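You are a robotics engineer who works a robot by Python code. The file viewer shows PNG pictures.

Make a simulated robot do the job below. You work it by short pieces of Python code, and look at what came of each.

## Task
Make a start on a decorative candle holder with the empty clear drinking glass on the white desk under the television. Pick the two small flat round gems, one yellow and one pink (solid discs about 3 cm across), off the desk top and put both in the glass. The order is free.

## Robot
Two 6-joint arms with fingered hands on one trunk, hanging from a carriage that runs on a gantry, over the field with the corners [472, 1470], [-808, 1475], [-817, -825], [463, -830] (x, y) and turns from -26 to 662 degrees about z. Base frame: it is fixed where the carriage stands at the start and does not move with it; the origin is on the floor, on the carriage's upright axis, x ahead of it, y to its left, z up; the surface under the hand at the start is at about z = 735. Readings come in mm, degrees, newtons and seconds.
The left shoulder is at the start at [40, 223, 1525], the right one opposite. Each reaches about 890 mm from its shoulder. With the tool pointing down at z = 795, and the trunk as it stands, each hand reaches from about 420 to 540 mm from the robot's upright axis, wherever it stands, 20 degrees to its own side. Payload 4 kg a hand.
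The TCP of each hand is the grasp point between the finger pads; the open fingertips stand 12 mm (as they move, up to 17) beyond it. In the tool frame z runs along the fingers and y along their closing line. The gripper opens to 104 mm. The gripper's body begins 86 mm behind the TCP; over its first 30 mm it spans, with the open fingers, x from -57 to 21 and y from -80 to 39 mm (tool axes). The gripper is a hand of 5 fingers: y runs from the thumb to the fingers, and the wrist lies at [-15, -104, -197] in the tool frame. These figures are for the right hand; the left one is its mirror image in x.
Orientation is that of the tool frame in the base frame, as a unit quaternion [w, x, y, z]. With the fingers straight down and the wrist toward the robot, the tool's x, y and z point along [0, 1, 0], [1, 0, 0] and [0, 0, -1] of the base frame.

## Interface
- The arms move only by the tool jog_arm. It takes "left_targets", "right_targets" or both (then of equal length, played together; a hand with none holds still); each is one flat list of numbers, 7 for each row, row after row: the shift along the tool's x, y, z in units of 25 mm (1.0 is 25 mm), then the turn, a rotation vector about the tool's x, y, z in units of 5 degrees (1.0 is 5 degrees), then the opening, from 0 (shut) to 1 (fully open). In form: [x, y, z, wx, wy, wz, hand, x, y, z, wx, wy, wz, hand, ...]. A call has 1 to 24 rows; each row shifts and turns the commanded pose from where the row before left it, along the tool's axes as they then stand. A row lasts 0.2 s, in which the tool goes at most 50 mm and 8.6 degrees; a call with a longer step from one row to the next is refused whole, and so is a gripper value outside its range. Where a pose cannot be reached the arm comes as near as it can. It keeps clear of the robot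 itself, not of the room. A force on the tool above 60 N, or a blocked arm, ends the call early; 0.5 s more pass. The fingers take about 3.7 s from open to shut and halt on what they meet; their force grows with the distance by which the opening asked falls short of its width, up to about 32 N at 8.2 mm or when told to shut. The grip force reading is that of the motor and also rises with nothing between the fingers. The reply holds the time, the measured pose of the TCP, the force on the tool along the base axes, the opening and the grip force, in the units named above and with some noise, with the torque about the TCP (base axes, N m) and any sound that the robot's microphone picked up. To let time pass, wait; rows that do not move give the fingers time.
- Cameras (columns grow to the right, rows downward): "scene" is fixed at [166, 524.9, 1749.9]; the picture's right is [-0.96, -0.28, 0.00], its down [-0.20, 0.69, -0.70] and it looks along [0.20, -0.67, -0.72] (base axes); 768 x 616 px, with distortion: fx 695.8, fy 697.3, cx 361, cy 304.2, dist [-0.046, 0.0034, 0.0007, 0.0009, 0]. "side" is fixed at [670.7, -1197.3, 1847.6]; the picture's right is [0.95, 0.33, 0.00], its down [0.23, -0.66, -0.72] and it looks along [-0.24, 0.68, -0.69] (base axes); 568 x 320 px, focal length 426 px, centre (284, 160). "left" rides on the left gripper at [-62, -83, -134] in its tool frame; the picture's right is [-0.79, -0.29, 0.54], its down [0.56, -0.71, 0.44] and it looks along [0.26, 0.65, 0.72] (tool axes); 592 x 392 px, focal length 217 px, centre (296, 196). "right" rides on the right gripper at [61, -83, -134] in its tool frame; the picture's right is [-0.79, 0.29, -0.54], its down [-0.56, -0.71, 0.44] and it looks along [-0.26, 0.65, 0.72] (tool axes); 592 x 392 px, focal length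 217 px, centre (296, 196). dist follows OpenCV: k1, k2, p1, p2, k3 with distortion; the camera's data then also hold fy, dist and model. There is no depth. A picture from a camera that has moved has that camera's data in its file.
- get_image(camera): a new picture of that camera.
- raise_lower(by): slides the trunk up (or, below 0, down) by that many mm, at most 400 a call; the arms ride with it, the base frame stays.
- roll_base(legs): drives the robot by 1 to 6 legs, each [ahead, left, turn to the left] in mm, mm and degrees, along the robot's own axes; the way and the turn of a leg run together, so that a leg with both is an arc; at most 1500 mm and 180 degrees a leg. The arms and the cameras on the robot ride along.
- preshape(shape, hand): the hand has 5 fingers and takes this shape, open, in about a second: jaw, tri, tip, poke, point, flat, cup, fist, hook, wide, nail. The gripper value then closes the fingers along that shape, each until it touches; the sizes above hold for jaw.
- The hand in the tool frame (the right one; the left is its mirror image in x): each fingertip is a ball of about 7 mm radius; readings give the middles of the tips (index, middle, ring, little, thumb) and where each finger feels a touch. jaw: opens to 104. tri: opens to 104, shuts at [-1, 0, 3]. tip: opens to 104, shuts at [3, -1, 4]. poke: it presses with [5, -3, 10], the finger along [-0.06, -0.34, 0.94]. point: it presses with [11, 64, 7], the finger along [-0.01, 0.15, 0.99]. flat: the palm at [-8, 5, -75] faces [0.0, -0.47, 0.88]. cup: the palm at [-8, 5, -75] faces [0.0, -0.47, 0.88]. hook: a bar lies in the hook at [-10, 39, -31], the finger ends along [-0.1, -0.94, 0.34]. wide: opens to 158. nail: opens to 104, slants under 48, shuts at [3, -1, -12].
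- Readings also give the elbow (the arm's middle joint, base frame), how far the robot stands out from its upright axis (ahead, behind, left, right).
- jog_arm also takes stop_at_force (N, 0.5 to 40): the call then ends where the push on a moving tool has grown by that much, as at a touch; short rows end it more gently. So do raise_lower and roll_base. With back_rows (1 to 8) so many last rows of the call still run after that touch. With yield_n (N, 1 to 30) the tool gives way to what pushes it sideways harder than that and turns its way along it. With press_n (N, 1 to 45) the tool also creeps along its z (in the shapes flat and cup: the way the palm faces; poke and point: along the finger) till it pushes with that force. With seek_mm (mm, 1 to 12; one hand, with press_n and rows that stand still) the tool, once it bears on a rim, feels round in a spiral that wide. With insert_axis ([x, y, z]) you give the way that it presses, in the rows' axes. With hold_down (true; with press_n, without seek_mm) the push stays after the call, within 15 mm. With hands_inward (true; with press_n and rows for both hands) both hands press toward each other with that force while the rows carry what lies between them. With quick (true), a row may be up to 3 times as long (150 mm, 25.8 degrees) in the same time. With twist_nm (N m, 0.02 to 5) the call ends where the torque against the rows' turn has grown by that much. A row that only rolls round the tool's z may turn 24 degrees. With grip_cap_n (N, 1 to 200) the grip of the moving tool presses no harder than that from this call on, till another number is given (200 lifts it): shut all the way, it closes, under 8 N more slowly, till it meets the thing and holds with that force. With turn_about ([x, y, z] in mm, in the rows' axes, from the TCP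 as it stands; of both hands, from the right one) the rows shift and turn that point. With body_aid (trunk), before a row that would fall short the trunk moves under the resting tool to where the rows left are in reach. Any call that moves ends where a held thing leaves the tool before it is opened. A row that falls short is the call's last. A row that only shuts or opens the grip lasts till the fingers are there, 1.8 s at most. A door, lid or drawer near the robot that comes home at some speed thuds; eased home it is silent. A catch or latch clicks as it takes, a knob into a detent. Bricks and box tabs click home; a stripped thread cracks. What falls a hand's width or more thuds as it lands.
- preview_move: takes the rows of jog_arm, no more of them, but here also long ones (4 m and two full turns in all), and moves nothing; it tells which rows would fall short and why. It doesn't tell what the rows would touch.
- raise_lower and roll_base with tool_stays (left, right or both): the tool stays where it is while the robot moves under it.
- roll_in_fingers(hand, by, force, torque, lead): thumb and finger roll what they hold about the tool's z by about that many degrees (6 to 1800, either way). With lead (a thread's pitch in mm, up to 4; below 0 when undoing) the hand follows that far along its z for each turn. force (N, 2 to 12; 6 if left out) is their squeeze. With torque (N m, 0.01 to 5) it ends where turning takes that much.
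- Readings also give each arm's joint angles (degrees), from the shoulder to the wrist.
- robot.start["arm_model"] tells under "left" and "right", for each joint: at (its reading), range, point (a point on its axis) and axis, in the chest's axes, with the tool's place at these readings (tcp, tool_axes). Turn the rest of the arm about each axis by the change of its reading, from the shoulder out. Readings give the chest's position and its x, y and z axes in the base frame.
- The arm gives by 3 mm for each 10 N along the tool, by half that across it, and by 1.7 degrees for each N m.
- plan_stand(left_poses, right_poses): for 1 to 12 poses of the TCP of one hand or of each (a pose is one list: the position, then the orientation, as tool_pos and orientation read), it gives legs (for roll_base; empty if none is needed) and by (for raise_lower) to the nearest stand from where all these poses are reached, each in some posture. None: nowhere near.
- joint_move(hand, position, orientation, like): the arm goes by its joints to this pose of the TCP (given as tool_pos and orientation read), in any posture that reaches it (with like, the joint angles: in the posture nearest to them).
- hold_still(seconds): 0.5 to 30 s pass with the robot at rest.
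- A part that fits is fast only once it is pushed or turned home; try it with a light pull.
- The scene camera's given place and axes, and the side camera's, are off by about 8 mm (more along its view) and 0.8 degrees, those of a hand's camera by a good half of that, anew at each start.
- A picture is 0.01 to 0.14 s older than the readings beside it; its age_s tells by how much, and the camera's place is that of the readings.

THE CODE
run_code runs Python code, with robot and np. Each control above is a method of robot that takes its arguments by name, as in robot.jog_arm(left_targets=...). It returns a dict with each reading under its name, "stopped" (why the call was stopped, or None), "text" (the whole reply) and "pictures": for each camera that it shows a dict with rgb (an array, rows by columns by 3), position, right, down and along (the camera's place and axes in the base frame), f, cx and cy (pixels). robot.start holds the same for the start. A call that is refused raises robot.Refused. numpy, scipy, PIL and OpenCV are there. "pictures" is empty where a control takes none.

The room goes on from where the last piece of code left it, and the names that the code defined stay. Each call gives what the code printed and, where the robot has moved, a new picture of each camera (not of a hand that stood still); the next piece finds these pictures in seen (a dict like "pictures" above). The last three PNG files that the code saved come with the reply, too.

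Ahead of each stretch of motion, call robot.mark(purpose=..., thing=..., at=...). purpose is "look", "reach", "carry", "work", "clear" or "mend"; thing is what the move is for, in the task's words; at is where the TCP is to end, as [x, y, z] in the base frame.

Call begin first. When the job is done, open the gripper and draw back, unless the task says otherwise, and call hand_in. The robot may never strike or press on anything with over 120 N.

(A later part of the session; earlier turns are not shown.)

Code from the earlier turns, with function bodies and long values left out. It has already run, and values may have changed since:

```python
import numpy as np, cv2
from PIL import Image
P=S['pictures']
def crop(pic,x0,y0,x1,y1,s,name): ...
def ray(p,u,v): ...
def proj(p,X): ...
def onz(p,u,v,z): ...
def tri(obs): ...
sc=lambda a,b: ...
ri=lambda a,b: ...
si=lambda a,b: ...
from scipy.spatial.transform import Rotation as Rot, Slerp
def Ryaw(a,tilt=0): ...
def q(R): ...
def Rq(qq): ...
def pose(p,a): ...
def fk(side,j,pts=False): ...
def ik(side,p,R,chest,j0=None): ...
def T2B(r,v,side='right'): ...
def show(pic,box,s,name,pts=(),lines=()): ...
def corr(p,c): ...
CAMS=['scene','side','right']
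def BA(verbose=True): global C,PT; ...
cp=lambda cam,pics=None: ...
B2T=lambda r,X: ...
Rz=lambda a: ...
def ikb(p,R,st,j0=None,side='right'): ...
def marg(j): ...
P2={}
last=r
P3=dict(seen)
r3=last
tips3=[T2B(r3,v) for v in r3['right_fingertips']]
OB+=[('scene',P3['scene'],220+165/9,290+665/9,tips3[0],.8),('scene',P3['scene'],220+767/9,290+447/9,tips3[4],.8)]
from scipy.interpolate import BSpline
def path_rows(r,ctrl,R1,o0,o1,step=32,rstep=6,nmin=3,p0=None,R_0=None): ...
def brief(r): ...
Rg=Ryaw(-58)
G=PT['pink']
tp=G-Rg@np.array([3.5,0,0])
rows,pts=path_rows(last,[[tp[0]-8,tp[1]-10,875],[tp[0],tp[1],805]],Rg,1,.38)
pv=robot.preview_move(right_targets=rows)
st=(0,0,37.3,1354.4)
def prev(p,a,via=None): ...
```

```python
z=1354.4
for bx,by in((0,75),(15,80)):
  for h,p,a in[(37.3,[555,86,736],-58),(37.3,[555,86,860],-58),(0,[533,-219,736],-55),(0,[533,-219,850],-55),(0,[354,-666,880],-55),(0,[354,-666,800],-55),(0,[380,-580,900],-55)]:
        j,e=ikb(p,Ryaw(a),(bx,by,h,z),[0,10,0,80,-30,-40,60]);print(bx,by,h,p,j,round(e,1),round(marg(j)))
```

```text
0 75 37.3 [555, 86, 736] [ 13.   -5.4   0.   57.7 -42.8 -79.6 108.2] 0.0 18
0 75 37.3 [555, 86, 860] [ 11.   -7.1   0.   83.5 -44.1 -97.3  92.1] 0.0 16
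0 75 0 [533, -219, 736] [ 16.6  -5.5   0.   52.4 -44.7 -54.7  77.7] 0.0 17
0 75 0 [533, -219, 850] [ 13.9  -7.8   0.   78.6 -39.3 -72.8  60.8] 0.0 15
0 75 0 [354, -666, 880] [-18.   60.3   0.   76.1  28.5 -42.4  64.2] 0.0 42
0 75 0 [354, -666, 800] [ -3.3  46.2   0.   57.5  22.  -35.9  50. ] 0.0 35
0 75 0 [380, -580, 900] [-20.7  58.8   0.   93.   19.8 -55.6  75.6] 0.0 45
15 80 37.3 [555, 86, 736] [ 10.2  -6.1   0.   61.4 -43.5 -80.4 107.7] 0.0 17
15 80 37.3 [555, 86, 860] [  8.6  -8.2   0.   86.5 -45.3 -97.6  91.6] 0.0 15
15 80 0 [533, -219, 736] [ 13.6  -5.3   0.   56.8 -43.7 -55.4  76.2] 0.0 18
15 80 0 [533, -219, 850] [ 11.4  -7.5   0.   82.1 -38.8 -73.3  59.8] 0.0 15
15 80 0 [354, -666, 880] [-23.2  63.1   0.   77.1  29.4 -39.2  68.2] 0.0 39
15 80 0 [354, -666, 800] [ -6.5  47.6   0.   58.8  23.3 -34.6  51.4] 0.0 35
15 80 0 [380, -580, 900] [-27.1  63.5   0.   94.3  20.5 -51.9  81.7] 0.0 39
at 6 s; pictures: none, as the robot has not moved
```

```python
robot.mark(purpose='reach',thing='pink gem',at=[555,86,742])
leg=Rz(-37.3)@np.array([0,77,0])
r=robot.roll_base(legs=[[float(leg[0]),float(leg[1]),0]]);last=r;print(r['stopped'],r['right_tool_pos'],r['chest position'],r['robot x, y, heading'])
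rows,pts=path_rows(last,[[tp[0]-8,tp[1]-10,875],[tp[0],tp[1],805]],Rg,1,.38,rstep=7)
pv=robot.preview_move(right_targets=rows)['text'];print(pv)
if pv.startswith('every row') and r['stopped'] is None:
    last=robot.jog_arm(right_targets=rows);brief(last)
```

```text
None [515.0, -80.3, 879.6] [-0.3, 76.3, 1354.7] [-0.2, 73.9, 37.3]
every row is in reach
right fingertips at the last pose, as now bent (base frame): [[596.0, 42.0, 801.0], [545.0, 84.0, 851.0], [530.0, 78.0, 859.0], [515.0, 72.0, 866.0], [524.0, 136.0, 802.0]]
stopped None
time_s: 11.2
right_tool_pos: [556.3, 85.4, 804.0]
right_orientation: [0.0, 0.961, 0.275, 0.0]
right_ft_force: [-0.7, -0.5, 0.2]
right_ft_torque: [-0.01, 0.0, 0.01]
right_gripper_width: 39.3
right_grip_force: 0.1
right_shape: nail
right_fingertips: [[8.2, 25.8, -11.6], [-9.8, -4.0, -47.0], [-26.0, -7.6, -55.1], [-42.5, -10.3, -61.6], [0.5, -28.2, -13.4]]
right_joint angles: [10.4, -6.1, 0.0, 73.8, -42.7, -89.7, 99.1]
right_elbow: [216.5, 8.7, 1026.4]
right joints allow a turn about the tool's z of: [70.0, -230.0]
robot x, y, heading: [-0.2, 74.3, 37.3]
chest position: [-0.3, 76.4, 1354.7]
at 11 s; pictures: scene, right, left, side
```

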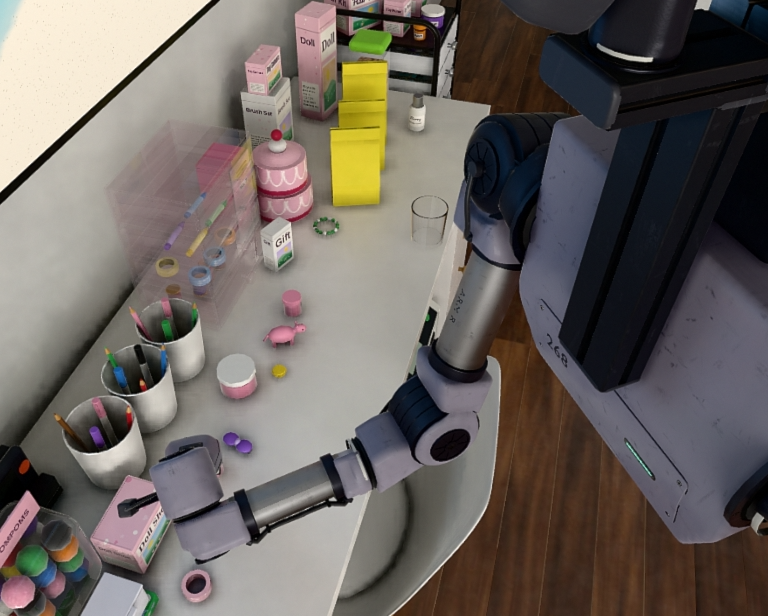

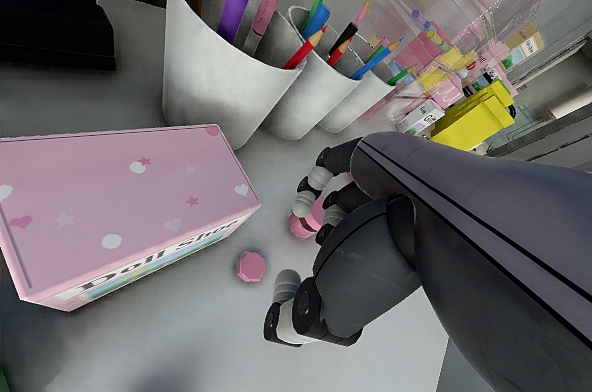

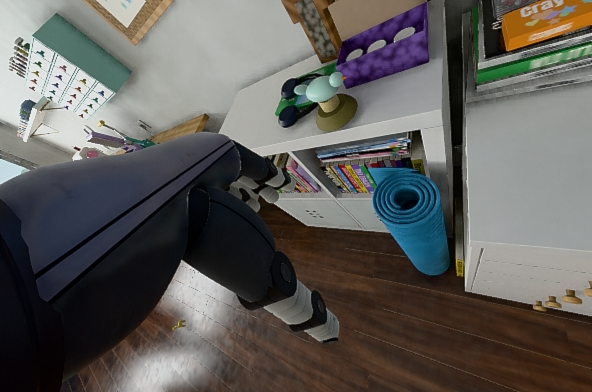

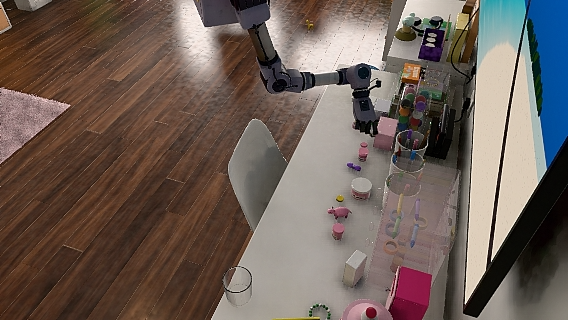

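```python
P4=dict(seen);r4=last
tips4=[T2B(r4,v) for v in r4['right_fingertips']]
show(cp('right'),(220,170,340,320),7,'a.png',[PT['pink'],tips4[0],tips4[4]])
def ortho(pic,c,z,half,s,name=None):
    n=int(2*half*s);a=(np.arange(n)+.5)/s-half
    X=np.stack(np.broadcast_arrays(c[0]+a[None,:],c[1]-a[:,None],z),-1).astype(float)-pic['position']
    d=X@pic['along'];u=pic['cx']+pic['f']*(X@pic['right'])/d-.5;v=pic['cy']+pic['f']*(X@pic['down'])/d-.5
    im=cv2.remap(np.ascontiguousarray(pic['rgb']),u.astype(np.float32),v.astype(np.float32),cv2.INTER_CUBIC)
    cv2.drawMarker(im,(n//2,n//2),(255,0,0),cv2.MARKER_CROSS,14,1)
    if name: Image.fromarray(im).save(name)
    return im
ortho(cp('right'),PT['pink'],PT['pink'][2],40,10,'b.png');ortho(cp('right',P2),PT['yellow'],PT['yellow'][2],40,10,'c.png');
```

```text
at 11 s; pictures: a.png, b.png, c.png
```

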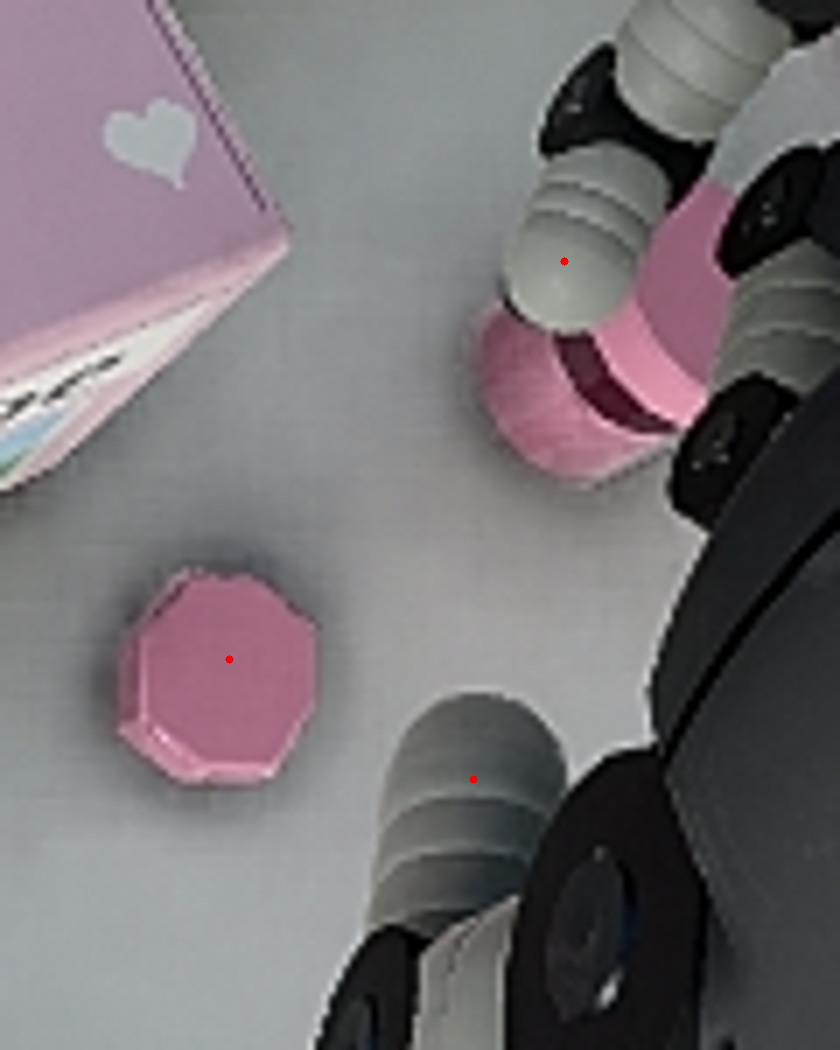

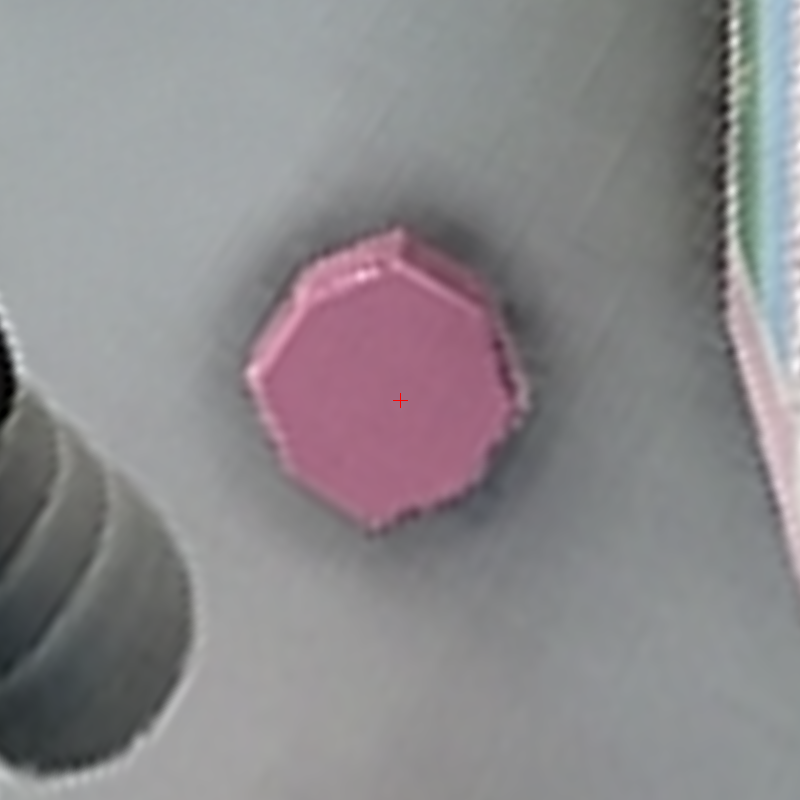

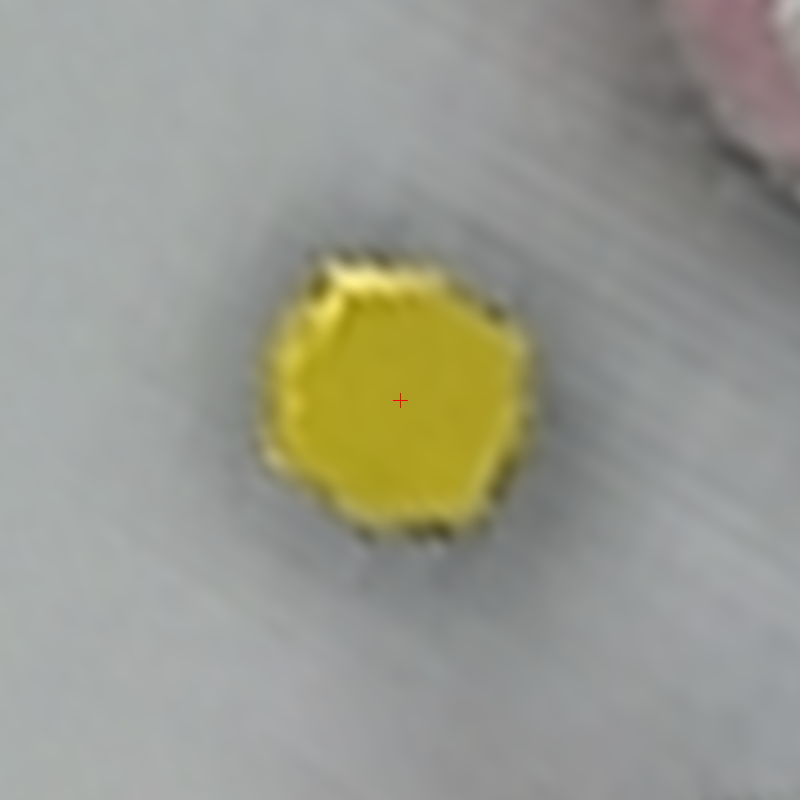

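```python
OB.append(('right',P4['right'],220+229/7,170+671/7,'pink',.6))
OB+=[('right',P4['right'],220+569/7,170+267/7,tips4[0],.8),('right',P4['right'],220+477/7,170+783/7,tips4[4],.8)]
BA()
def onx(r,pic,u,v,x):
    o,d=ray(pic,u,v);o=B2T(r,o);d=Rq(r['right_orientation']).T@d;return o+d*(x-o[0])/d[0]
h4=cp('right',P4)
print('idxDIP',onx(r4,h4,220+575/7,170+100/7,16),'idxPIP',onx(r4,h4,322,157,19),'midPIP',onx(r4,h4,220+768/7,170+210/7,-1),'midDIP',onx(r4,h4,220+718/7,170+448/7,-2.5))
print('thIP',onx(r4,h4,271,322,10),'thMCP',onx(r4,h4,220+590/7,170+935/7,15))
print('box',tri([(h4,220+290/7,170+237/7),(cp('scene',P),150+72/4,270+868/4)]),onz(h4,220,170+490/7,736))
J=PT['pinkjar1']
for ya in(-58,-70,-76,-82):
    R=Ryaw(ya);t=PT['pink']-R@np.array([4,-1,0])
    print(ya,[round(float(np.linalg.norm((t+R@np.array(v)-J)[:2])-19.5-9)) for v in([11,50,0],[10,40,0],[-10,35,0],[-30,28,0])],ikb([t[0],t[1],730],R,(0,76,37.3,1354.7),last['right_joint angles']),ikb([t[0],t[1],850],R,(0,76,37.3,1354.7),last['right_joint angles']))
```

```text
{'scene': array([ 1.3, -4.3, -1.5, -0.1,  0.3, -0. ]), 'side': array([-2.3, -0.8, -4.2,  0.3,  0. , -0.3]), 'right': array([ 1.6, -3.5, 10.7,  0.1,  0.7, -0.3])}
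bow [546.7 -48.5 747. ] [0.9 0.8 1.6]
gbot [ 353.6 -666.3  736.6] [2.7 3.4 2.5]
jarlid [ 594.5 -167.3  786.1] [1.2 1.  1.8]
pink [557.1  88.3 743.8] [0.5 0.6 1.1]
pinkjar1 [566.1   9.4 781. ] [0.9 0.9 1.5]
pinkjar2 [ 563.5 -369.3  783. ] [1.5 1.4 2. ]
rim [ 354.3 -666.3  828.1] [1.7 2.3 2.3]
yellow [ 535.8 -216.4  744.2] [1.1 0.9 1.6]
rms 0.338487239830504 []
idxDIP [ 16.   42.7 -15.7] idxPIP [ 19.   52.  -40.3] midPIP [ -1.   29.  -32.6] midDIP [ -2.5   1.2 -32. ]
thIP [ 10.  -53.8 -27.8] thMCP [ 15.  -50.2 -58.9]
box (array([593.3,  91. , 806.9]), [0.2, 0.2]) [592.3 100.2 736. ]
-58 [18, 22, 13, 14] (array([ 13.1,  -5.2,   0. ,  56.4, -42.8, -78.7, 109. ]), np.float64(6.460459096521723e-12)) (array([ 10.6,  -6.9,   0. ,  82.2, -43.8, -96. ,  93.3]), np.float64(6.42128690239482e-13))
-70 [8, 15, 13, 22] (array([ 17.5,  -5.1,   0. ,  50.5, -39.7, -84.4, 119.3]), np.float64(1.3646727119483917e-12)) (array([  14.3,   -6.6,    0. ,   77.5,  -42.1, -102.6,  104. ]), np.float64(9.973207864796461e-13))
-76 [4, 13, 14, 27] (array([ 19.9,  -5. ,   0. ,  47.4, -37.5, -86.9, 124.4]), np.float64(8.29239706417799e-13)) (array([  16.2,   -6.3,    0. ,   75.1,  -40.6, -105.8,  109.5]), np.float64(8.704788055257269e-13))
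-82 [1, 11, 17, 31] (array([ 22.3,  -4.7,   0. ,  44.1, -35.1, -89. , 129.6]), np.float64(4.2721686314580907e-13)) (array([  18. ,   -5.8,    0. ,   72.8,  -38.6, -108.8,  115.1]), np.float64(4.185594451299888e-13))
at 11 s; pictures: none, as the robot has not moved
```

```python
Rg=Ryaw(-48);tp=PT['pink']+[-.4,0,0]-Rg@np.array([4.2,-1.2,0])
robot.mark(purpose='reach',thing='pink gem',at=[float(tp[0]),float(tp[1]),733])
rows,pts=path_rows(last,[[tp[0],tp[1],775],[tp[0],tp[1],739]],Rg,.38,.38,step=12)
last=robot.jog_arm(right_targets=rows,stop_at_force=5);brief(last)
tt=[T2B(last,v) for v in last['right_fingertips']]
pic=corr(last['pictures']['right'],C['right'])
show(pic,(240,160,360,320),6,'a.png',[PT['pink'],tt[0],tt[4],(tt[0]+tt[4])/2]);print((tt[0]+tt[4])/2)
```

```text
stopped None
time_s: 14.2
right_tool_pos: [555.2, 84.6, 738.8]
right_orientation: [-0.001, 0.934, 0.357, -0.003]
right_ft_force: [-0.2, 0.4, -0.3]
right_ft_torque: [-0.04, 0.01, 0.03]
right_gripper_width: 39.3
right_grip_force: 0.1
right_shape: nail
right_fingertips: [[8.2, 25.8, -11.6], [-9.8, -4.0, -47.0], [-26.0, -7.6, -55.1], [-42.5, -10.3, -61.6], [0.5, -28.2, -13.4]]
right_joint angles: [9.0, -5.0, 0.0, 63.6, -43.5, -75.2, 98.8]
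right_elbow: [216.9, -0.0, 1022.5]
right joints allow a turn about the tool's z of: [80.0, -210.0]
robot x, y, heading: [-0.2, 74.3, 37.3]
chest position: [-0.2, 76.4, 1354.7]
Traceback (most recent call last):
  File "code19", line 7, in <module>
    pic=corr(last['pictures']['right'],C['right'])
             ~~~~~~~~~~~~~~~~^^^^^^^^^
KeyError: 'right'
at 14 s; pictures: scene, right, side
```

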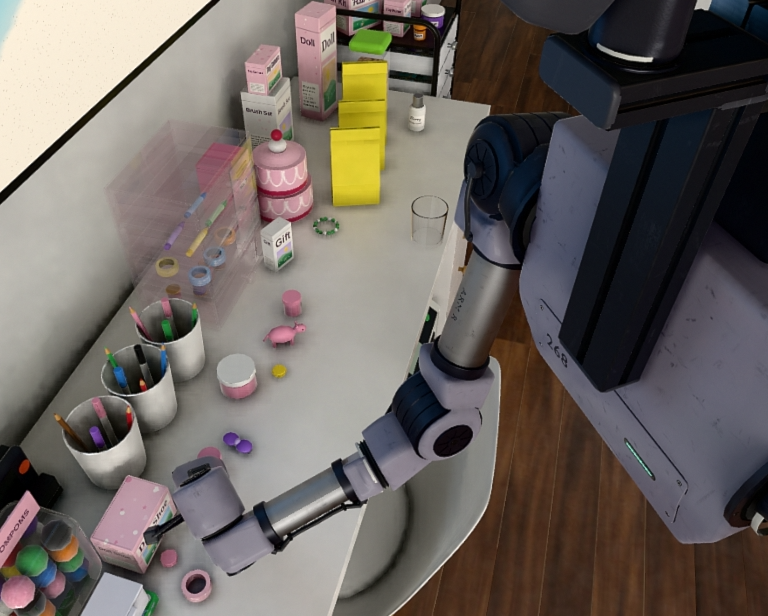

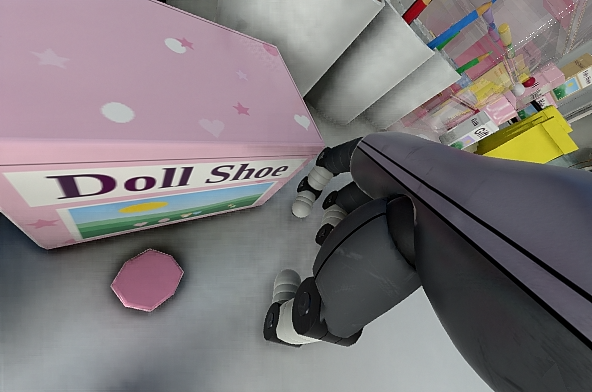

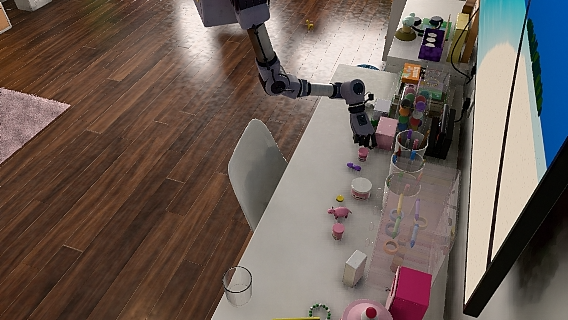

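```python
P5=dict(seen);r5=last
print(last['text'])
def snap(cams=CAMS): return {c:robot.get_image(camera=c)['pictures'][c] for c in cams}
P5b=snap()
h5=cp('right',P5b);s5=cp('scene',P5b)
g0=onz(h5,148,278,743.8);print(g0,onz(s5,169,556,743.8))
ortho(h5,g0,743.8,50,9,'a.png')
show(s5,(80,440,260,616),5,'b.png',[g0,PT['pink']])
d=np.abs(P5b['scene']['rgb'].astype(int)-P3['scene']['rgb'].astype(int)).max(2);Image.fromarray(np.clip(d*3,0,255).astype(np.uint8)).save('c.png')
```

```text
time_s: 14.2
left_tool_pos: [213.4, 773.8, 1031.2]
left_orientation: [0.0, 0.444, 0.896, -0.001]
left_ft_force: [0.0, 0.0, -0.5]
left_ft_torque: [-0.02, -0.02, 0.05]
left_gripper_width: 103.9
left_grip_force: 0.0
left_shape: jaw
left_fingertips: [[-10.8, 58.1, 2.5], [10.3, 58.4, 4.6], [30.7, 59.2, -0.4], [55.3, 55.1, -18.3], [0.0, -58.6, 1.7]]
left_joint angles: [26.8, 26.0, 0.0, 94.3, 25.8, -83.6, 1.9]
left_elbow: [-61.6, 500.5, 1095.2]
right_tool_pos: [555.2, 84.6, 738.8]
right_orientation: [-0.001, 0.934, 0.357, -0.003]
right_ft_force: [-0.2, 0.4, -0.3]
right_ft_torque: [-0.04, 0.01, 0.03]
right_gripper_width: 39.3
right_grip_force: 0.1
right_shape: nail
right_fingertips: [[8.2, 25.8, -11.6], [-9.8, -4.0, -47.0], [-26.0, -7.6, -55.1], [-42.5, -10.3, -61.6], [0.5, -28.2, -13.4]]
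right_joint angles: [9.0, -5.0, 0.0, 63.6, -43.5, -75.2, 98.8]
right_elbow: [216.9, -0.0, 1022.5]
right joints allow a turn about the tool's z of: [80.0, -210.0]
trunk travel left (down, up): [-528.0, 272.0]
robot x, y, heading: [-0.2, 74.3, 37.3]
stands out: [668.0, 94.0, 487.0, 395.0]
chest position: [-0.2, 76.4, 1354.7]
chest axes: [[0.7945, 0.6072, 0.0], [-0.6072, 0.7945, 0.0], [0.0, 0.0, 1.0]]
[567.2 169.3 743.8] [566.8 167.3 743.8]
at 14 s; pictures: a.png, b.png, c.png
```

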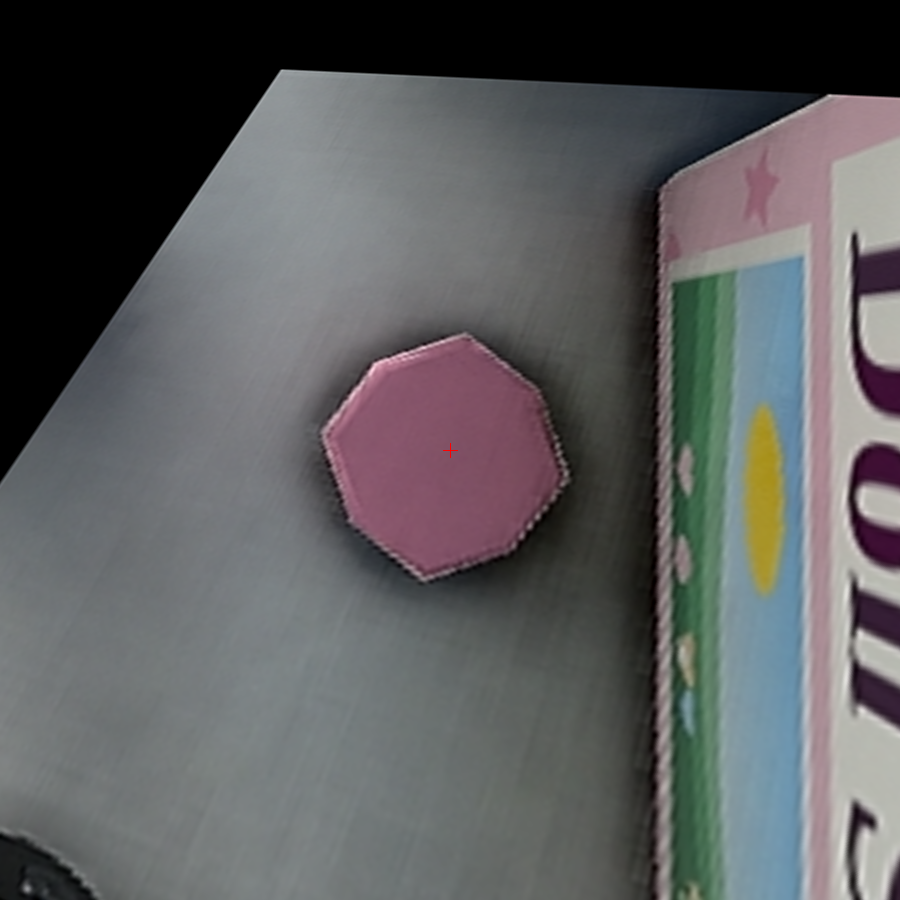

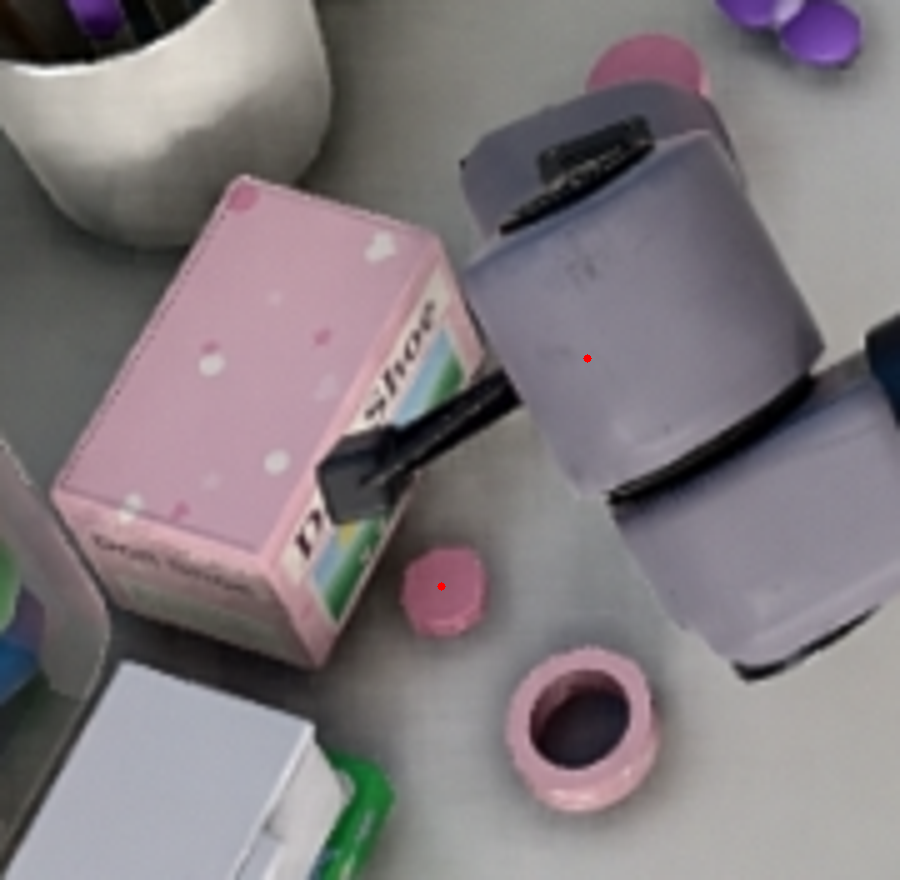

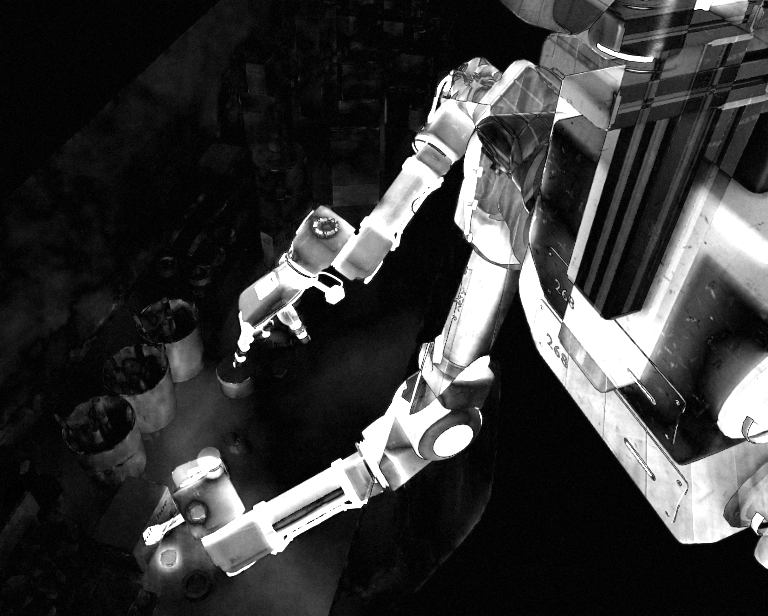

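```python
GP=np.array([566.8,168.4,743.8])
s3=cp('scene',P3);h3=cp('right',P3);h2=cp('right',P2)
print('ring',tri([(s3,196,583),(h3,125,45),(h2,126.5,125)]))
print('green corner',onz(s5,80+392/5,440+795/5,745),onz(h3,156,45,736),onz(h2,149,116,736))
print('white box',onz(h2,151,107,748),onz(h2,151,88,775),tri([(s5,80+308/5,440+720/5),(h2,151,88)]))
print('box face',onz(h5,46,249,736),onz(h5,258,206,736),onz(h5,325,147,807),onz(h5,0,152,807))
def Rt(a,roll): return Ryaw(a)@Rot.from_euler('y',roll,degrees=True).as_matrix()
print(Rt(-90,6).round(2).tolist())
for stx in((0,76,37.3,1354.7),(0,160,37.3,1354.7),(20,160,37.3,1354.7),(0,76,46,1354.7),(20,160,30,1354.7)):
    for p,R in(([563,167,731],Rt(-90,6)),([558,167,790],Rt(-90,6)),([520,150,850],Rt(-75,3))):
        print(stx,p,ikb(p,R,stx,last['right_joint angles']))
print(ikb([548,85,780],Rt(-90,6),(0,76,37.3,1354.7),last['right_joint angles']))
```

```text
ring (array([507. , 195.4, 750.4]), [0.5, 0.5, 0.2])
green corner [551.5 230.9 745. ] [556.  229.5 736. ] [556.  231.7 736. ]
white box [563.1 246.  748. ] [568.9 272.8 775. ] (array([557.7, 237.6, 808.8]), [1.1, 1.1])
box face [593.3 199.8 736. ] [592.5  95.6 736. ] [594.3  89.6 807. ] [593.1 193.5 807. ]
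[[0.99, 0.0, 0.1], [0.0, -1.0, 0.0], [0.1, 0.0, -0.99]]
(0, 76, 37.3, 1354.7) [563, 167, 731] (array([ 44.2,  -9.5,   0. ,   3.7, -36.6, -77. , 155.1]), np.float64(3.0967516166228153))
(0, 76, 37.3, 1354.7) [558, 167, 790] (array([ 30.1, -11.1,   0. ,  41.6, -38.9, -96.7, 140.9]), np.float64(3.0849661063780653e-13))
(0, 76, 37.3, 1354.7) [520, 150, 850] (array([  16.5,  -15.4,    0. ,   71.9,  -49.4, -102.9,  114.3]), np.float64(5.278171930898279e-13))
(0, 160, 37.3, 1354.7) [563, 167, 731] (array([ 23.1,  -4.4,   0. ,  42.6, -35.1, -88.6, 139.9]), np.float64(2.2172881110461482e-13))
(0, 160, 37.3, 1354.7) [558, 167, 790] (array([ 18.5,  -5.3,   0. ,  60.8, -36.6, -99.8, 132.2]), np.float64(4.0564184790297157e-13))
(0, 160, 37.3, 1354.7) [520, 150, 850] (array([   7.7,   -8.2,    0. ,   85.7,  -44.2, -104. ,  108.3]), np.float64(4.648271937055243e-13))
(20, 160, 37.3, 1354.7) [563, 167, 731] (array([ 19.4,  -5.7,   0. ,  48.1, -36.3, -90.5, 139.5]), np.float64(6.234576200862664e-13))
(20, 160, 37.3, 1354.7) [558, 167, 790] (array([  15.4,   -6.9,    0. ,   64.8,  -38.2, -100.9,  131.9]), np.float64(5.417014754128456e-13))
(20, 160, 37.3, 1354.7) [520, 150, 850] (array([   5. ,  -10.4,    0. ,   88.5,  -46.5, -104. ,  107.9]), np.float64(4.4234416236149707e-13))
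(0, 76, 46, 1354.7) [563, 167, 731] (array([ 28.4,  -3.2,   0. ,  34.6, -30.4, -89.8, 147.6]), np.float64(3.48806335500668e-13))
(0, 76, 46, 1354.7) [558, 167, 790] (array([  22.6,   -4. ,    0. ,   55.4,  -32.1, -102.7,  140.1]), np.float64(2.5116346858210995e-13))
(0, 76, 46, 1354.7) [520, 150, 850] (array([  11.5,   -7.5,    0. ,   81.2,  -41.5, -108.8,  116.5]), np.float64(4.876368480399078e-13))
(20, 160, 30, 1354.7) [563, 167, 731] (array([ 26. , -10.9,   0. ,  36. , -42.2, -85.7, 140.7]), np.float64(2.5956885859349953e-13))
(20, 160, 30, 1354.7) [558, 167, 790] (array([ 20.5, -12.8,   0. ,  55.7, -44.4, -96.4, 131.3]), np.float64(1.1154297477274894e-12))
(20, 160, 30, 1354.7) [520, 150, 850] (array([  8.8, -16.9,   0. ,  81.6, -53.1, -98.7, 105.3]), np.float64(6.922598211129617e-13))
(array([ 17.5,  -6.1,   0. ,  60.2, -37.2, -98.7, 133.4]), np.float64(5.492069637570634e-13))
at 14 s; pictures: none, as the robot has not moved
```

```python
Rg=Rt(-89,6)
robot.mark(purpose='mend',thing='pink gem',at=[563,167,733])
rows,pts=path_rows(last,[[552,86,765],[548,88,778]],Rg,.38,.34,step=12,rstep=7)
pv=robot.preview_move(right_targets=rows)['text'];print(pv)
assert pv.startswith('every row')
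last=robot.jog_arm(right_targets=rows);print(last['stopped'],last['right_tool_pos'])
assert last['stopped'] is None
leg=Rz(-37.3)@np.array([8,80,0])
last=robot.roll_base(legs=[[float(leg[0]),float(leg[1]),0]]);brief(last)
```

```text
every row is in reach
right fingertips at the last pose, as now bent (base frame): [[554.0, 62.0, 791.0], [531.0, 92.0, 824.0], [515.0, 94.0, 830.0], [498.0, 97.0, 835.0], [544.0, 116.0, 791.0]]
None [546.2, 88.5, 779.1]
stopped None
time_s: 17.8
right_tool_pos: [554.7, 168.4, 778.3]
right_orientation: [0.0, 0.998, 0.012, 0.055]
right_ft_force: [0.1, -1.6, 0.4]
right_ft_torque: [0.01, -0.01, 0.0]
right_gripper_width: 36.0
right_grip_force: 0.1
right_shape: nail
right_fingertips: [[7.1, 24.1, -12.0], [-9.8, -4.0, -47.0], [-26.0, -7.6, -55.1], [-42.5, -10.3, -61.6], [1.2, -25.9, -12.8]]
right_joint angles: [17.0, -6.7, 0.0, 60.4, -38.2, -97.9, 132.8]
right_elbow: [256.7, 112.6, 1038.1]
robot x, y, heading: [7.6, 157.2, 37.6]
chest position: [8.9, 155.6, 1353.7]
at 18 s; pictures: scene, right, left, side
```

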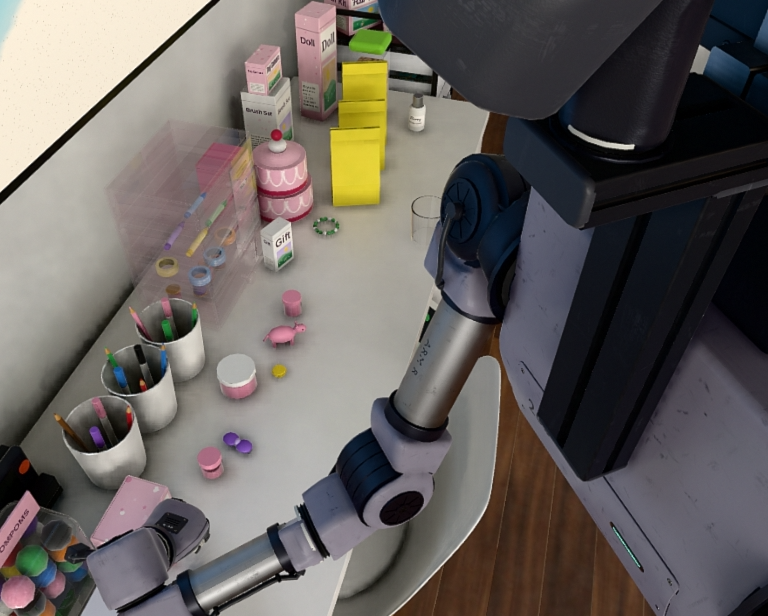

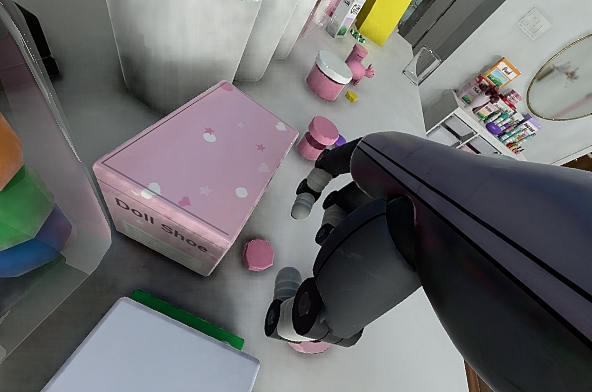

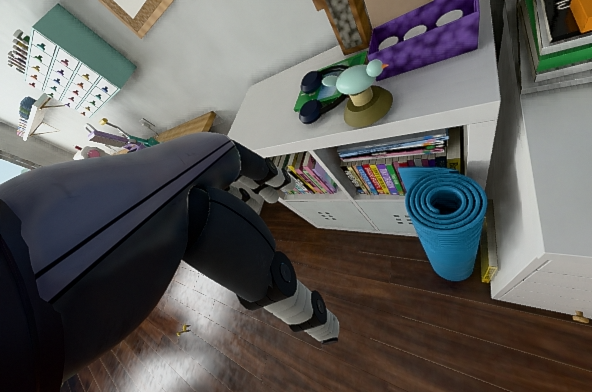

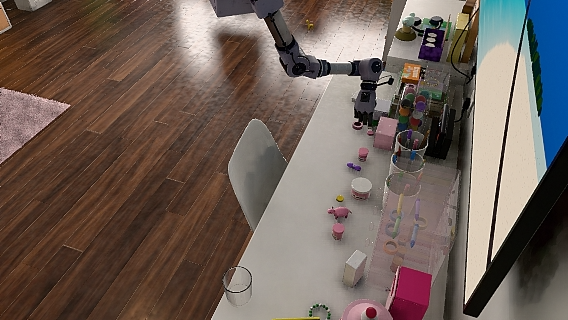

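```python
P6=dict(seen);r6=last;h6=cp('right')
tt=[T2B(last,v) for v in last['right_fingertips']]
show(h6,(190,160,360,392),4,'a.png',[GP,tt[0],tt[4]])
ortho(h6,GP,743.8,40,10,'b.png')
print('green corner',tri([(h6,244,341),(s5,80+385/5,440+768/5)]),onz(h6,244,341,746),onz(h6,135,291,746))
print('white corner',tri([(h6,260,361),(s5,80+308/5,440+720/5)]),tri([(h6,122,296),(s5,80+125/5,440+663/5)]))
print('box top',onz(h6,299,131,807),onz(h6,233,243,807))
print('thIP',onx(r6,h6,272,319,10),onx(r6,h6,272,319,7))
```

```text
green corner (array([553.5, 227.1, 754.2]), [0.1, 0.1]) [551.2 226.2 746. ] [625.1 226.9 746. ]
white corner (array([559. , 236.8, 808.1]), [0.5, 0.5]) (array([618.6, 235.9, 802. ]), [0.3, 0.3])
box top [592.9  84.8 807. ] [592.6 198.  807. ]
thIP [ 10.  -52.2 -29.3] [  7.  -50.9 -23.2]
at 18 s; pictures: a.png, b.png
```

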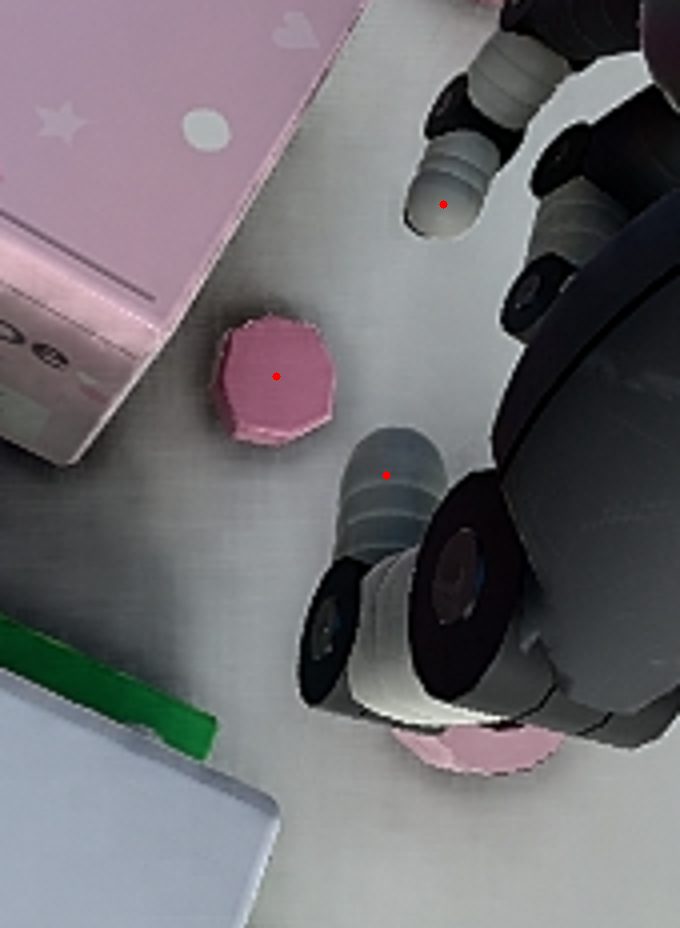

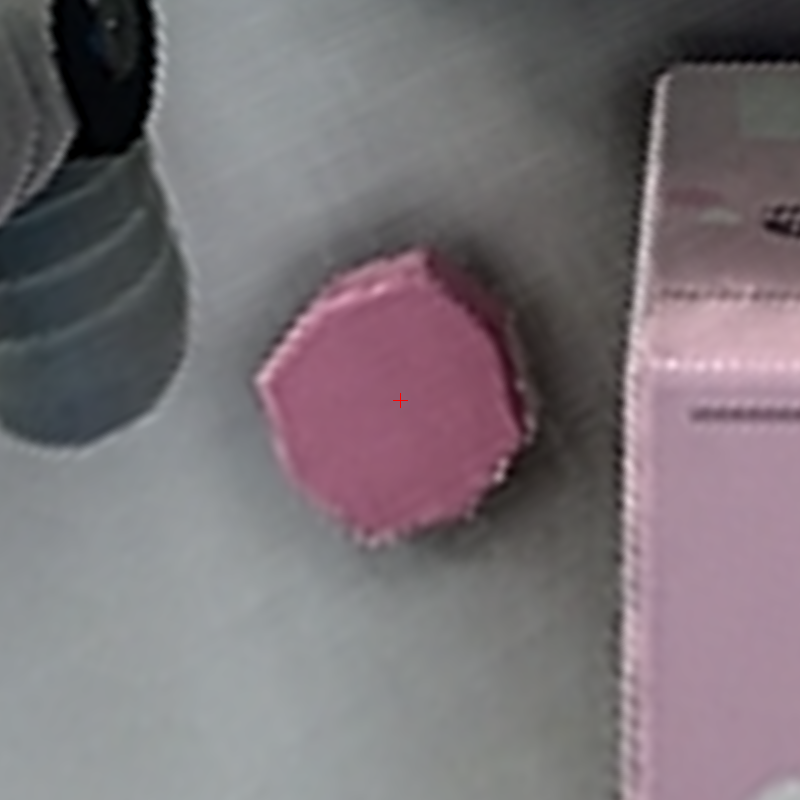

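```python
GP=np.array([566.2,167.7,743.8]);Rg=Rt(-85,6)
tp=np.array([GP[0]-.5,GP[1],749])-Rg@np.array([4.15,-0.9-2.0,-12.4]);print(tp)
robot.mark(purpose='reach',thing='pink gem',at=[float(tp[0]),float(tp[1]),731])
rows,pts=path_rows(last,[[tp[0]-1.5,tp[1],758],tp],Rg,.34,.34,step=10)
last=robot.jog_arm(right_targets=rows,stop_at_force=4);brief(last)
P7=snap(['right']);h7=cp('right',P7)
tt=[T2B(last,v) for v in last['right_fingertips']];print(tt[0],tt[4])
low=lambda X:np.array([X[0],X[1],743.8])
show(h7,(240,160,360,320),6,'a.png',[GP],[[low(tt[0]),low(tt[4])]])
```

```text
[563.1 164.6 736.2]
stopped None
time_s: 20.0
right_tool_pos: [563.4, 165.2, 734.8]
right_orientation: [-0.002, 0.998, 0.043, 0.052]
right_ft_force: [-0.1, -0.1, -0.9]
right_ft_torque: [-0.01, 0.02, 0.04]
right_gripper_width: 36.0
right_grip_force: 0.0
right_shape: nail
right_fingertips: [[7.1, 24.1, -12.0], [-9.8, -4.0, -47.0], [-26.0, -7.6, -55.1], [-42.5, -10.3, -61.6], [1.2, -25.9, -12.8]]
right_joint angles: [19.3, -5.3, 0.0, 48.8, -37.8, -88.5, 135.0]
right_elbow: [274.0, 116.1, 1039.0]
right joints allow a turn about the tool's z of: [40.0, -290.0]
robot x, y, heading: [7.7, 157.6, 37.6]
chest position: [9.0, 156.6, 1354.0]
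[571.3 141.7 747.5] [561.  191.  747.6]
at 20 s; pictures: scene, right, side, a.png
```

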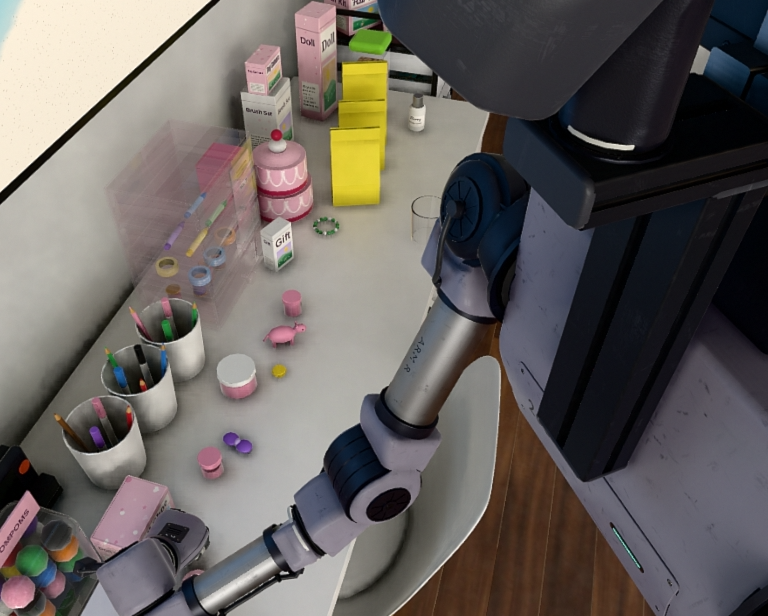

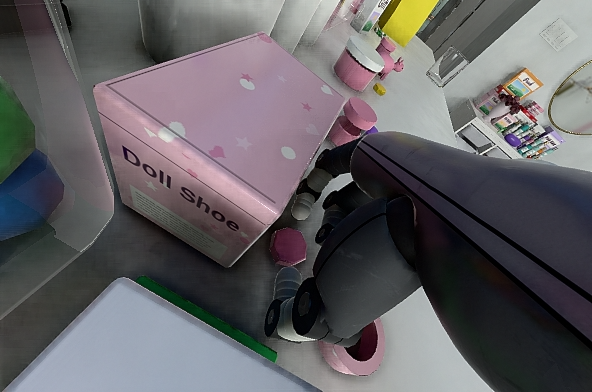

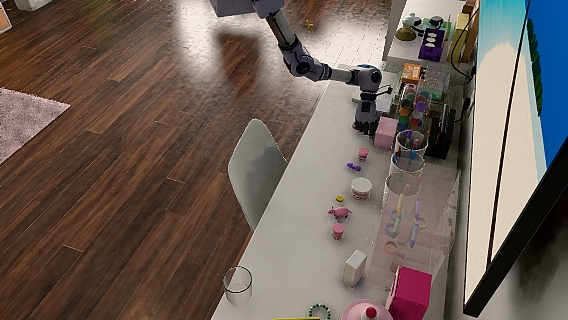

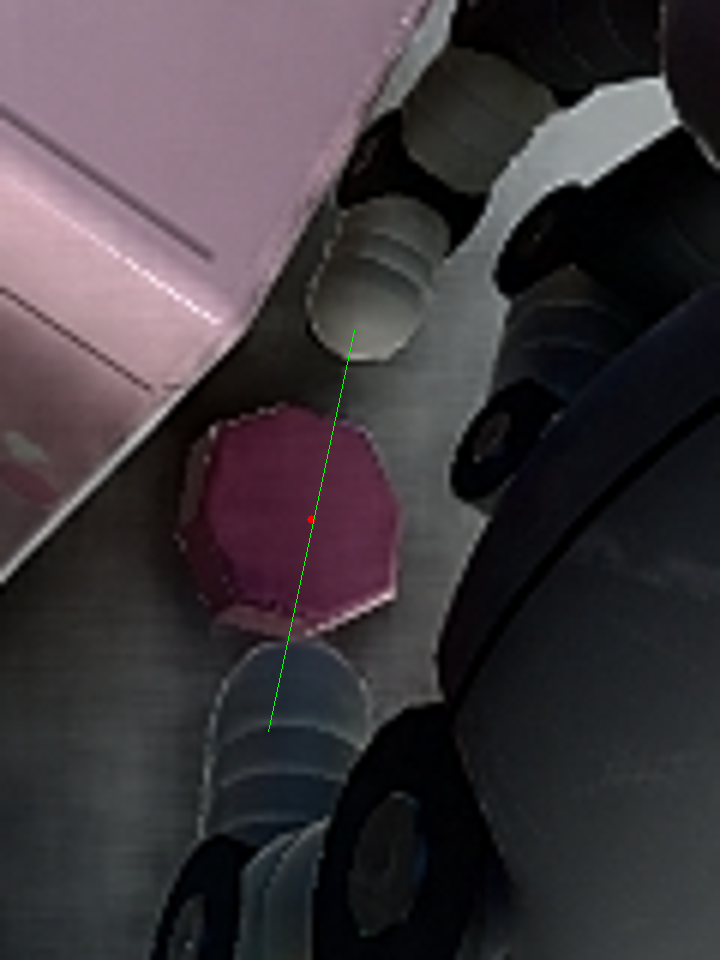

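```python
last=robot.jog_arm(right_targets=[0,0,0,0,0,0,.34]*3,press_n=3);brief(last)
if last['right_tool_pos'][2]<734.5 and last['stopped'] is None:
    last=robot.jog_arm(right_targets=[0,0,0,0,0,0,0]*2,press_n=3,grip_cap_n=5);brief(last)
P8=snap(['right']);show(cp('right',P8),(240,160,360,320),6,'a.png')
```

```text
stopped None
time_s: 21.0
right_tool_pos: [565.0, 165.4, 734.2]
right_orientation: [-0.002, 0.998, 0.044, 0.053]
right_ft_force: [0.7, 0.6, 0.3]
right_mean force: [-0.02, -0.03, -0.26]
right_ft_torque: [0.03, -0.02, -0.02]
right_gripper_width: 36.0
right_grip_force: 0.1
right_shape: nail
right_fingertips: [[7.1, 24.1, -12.0], [-9.8, -4.0, -47.0], [-26.0, -7.6, -55.1], [-42.5, -10.3, -61.6], [1.2, -25.9, -12.8]]
right_joint angles: [19.5, -5.3, 0.0, 47.9, -37.7, -87.9, 135.4]
right_elbow: [269.3, 116.2, 1040.8]
right joints allow a turn about the tool's z of: [40.0, -290.0]
robot x, y, heading: [7.7, 157.6, 37.6]
chest position: [8.9, 156.5, 1354.0]
stopped None
time_s: 23.1
right_tool_pos: [562.6, 166.0, 731.0]
right_orientation: [-0.002, 0.998, 0.044, 0.054]
right_ft_force: [0.2, -0.3, 2.0]
right_mean force: [-0.82, 0.29, 3.81]
right_ft_torque: [0.03, 0.01, -0.02]
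right_gripper_width: 20.0
right_grip_force: 5.3
right_shape: nail
right_fingertips: [[6.3, 15.4, -11.8], [-9.8, -3.8, -55.9], [-27.9, -6.0, -63.6], [-42.2, -8.4, -68.7], [-0.4, -20.2, -14.4]]
right_touch: [[5.2, 10.0, -10.8], -, -, -, [1.9, -13.4, -12.2]]
right_joint angles: [19.6, -5.3, 0.0, 47.5, -37.8, -87.6, 135.7]
right_elbow: [270.6, 114.8, 1040.3]
right joints allow a turn about the tool's z of: [40.0, -290.0]
robot x, y, heading: [7.7, 157.6, 37.6]
chest position: [9.1, 156.6, 1354.0]
at 23 s; pictures: scene, right, side, a.png
```

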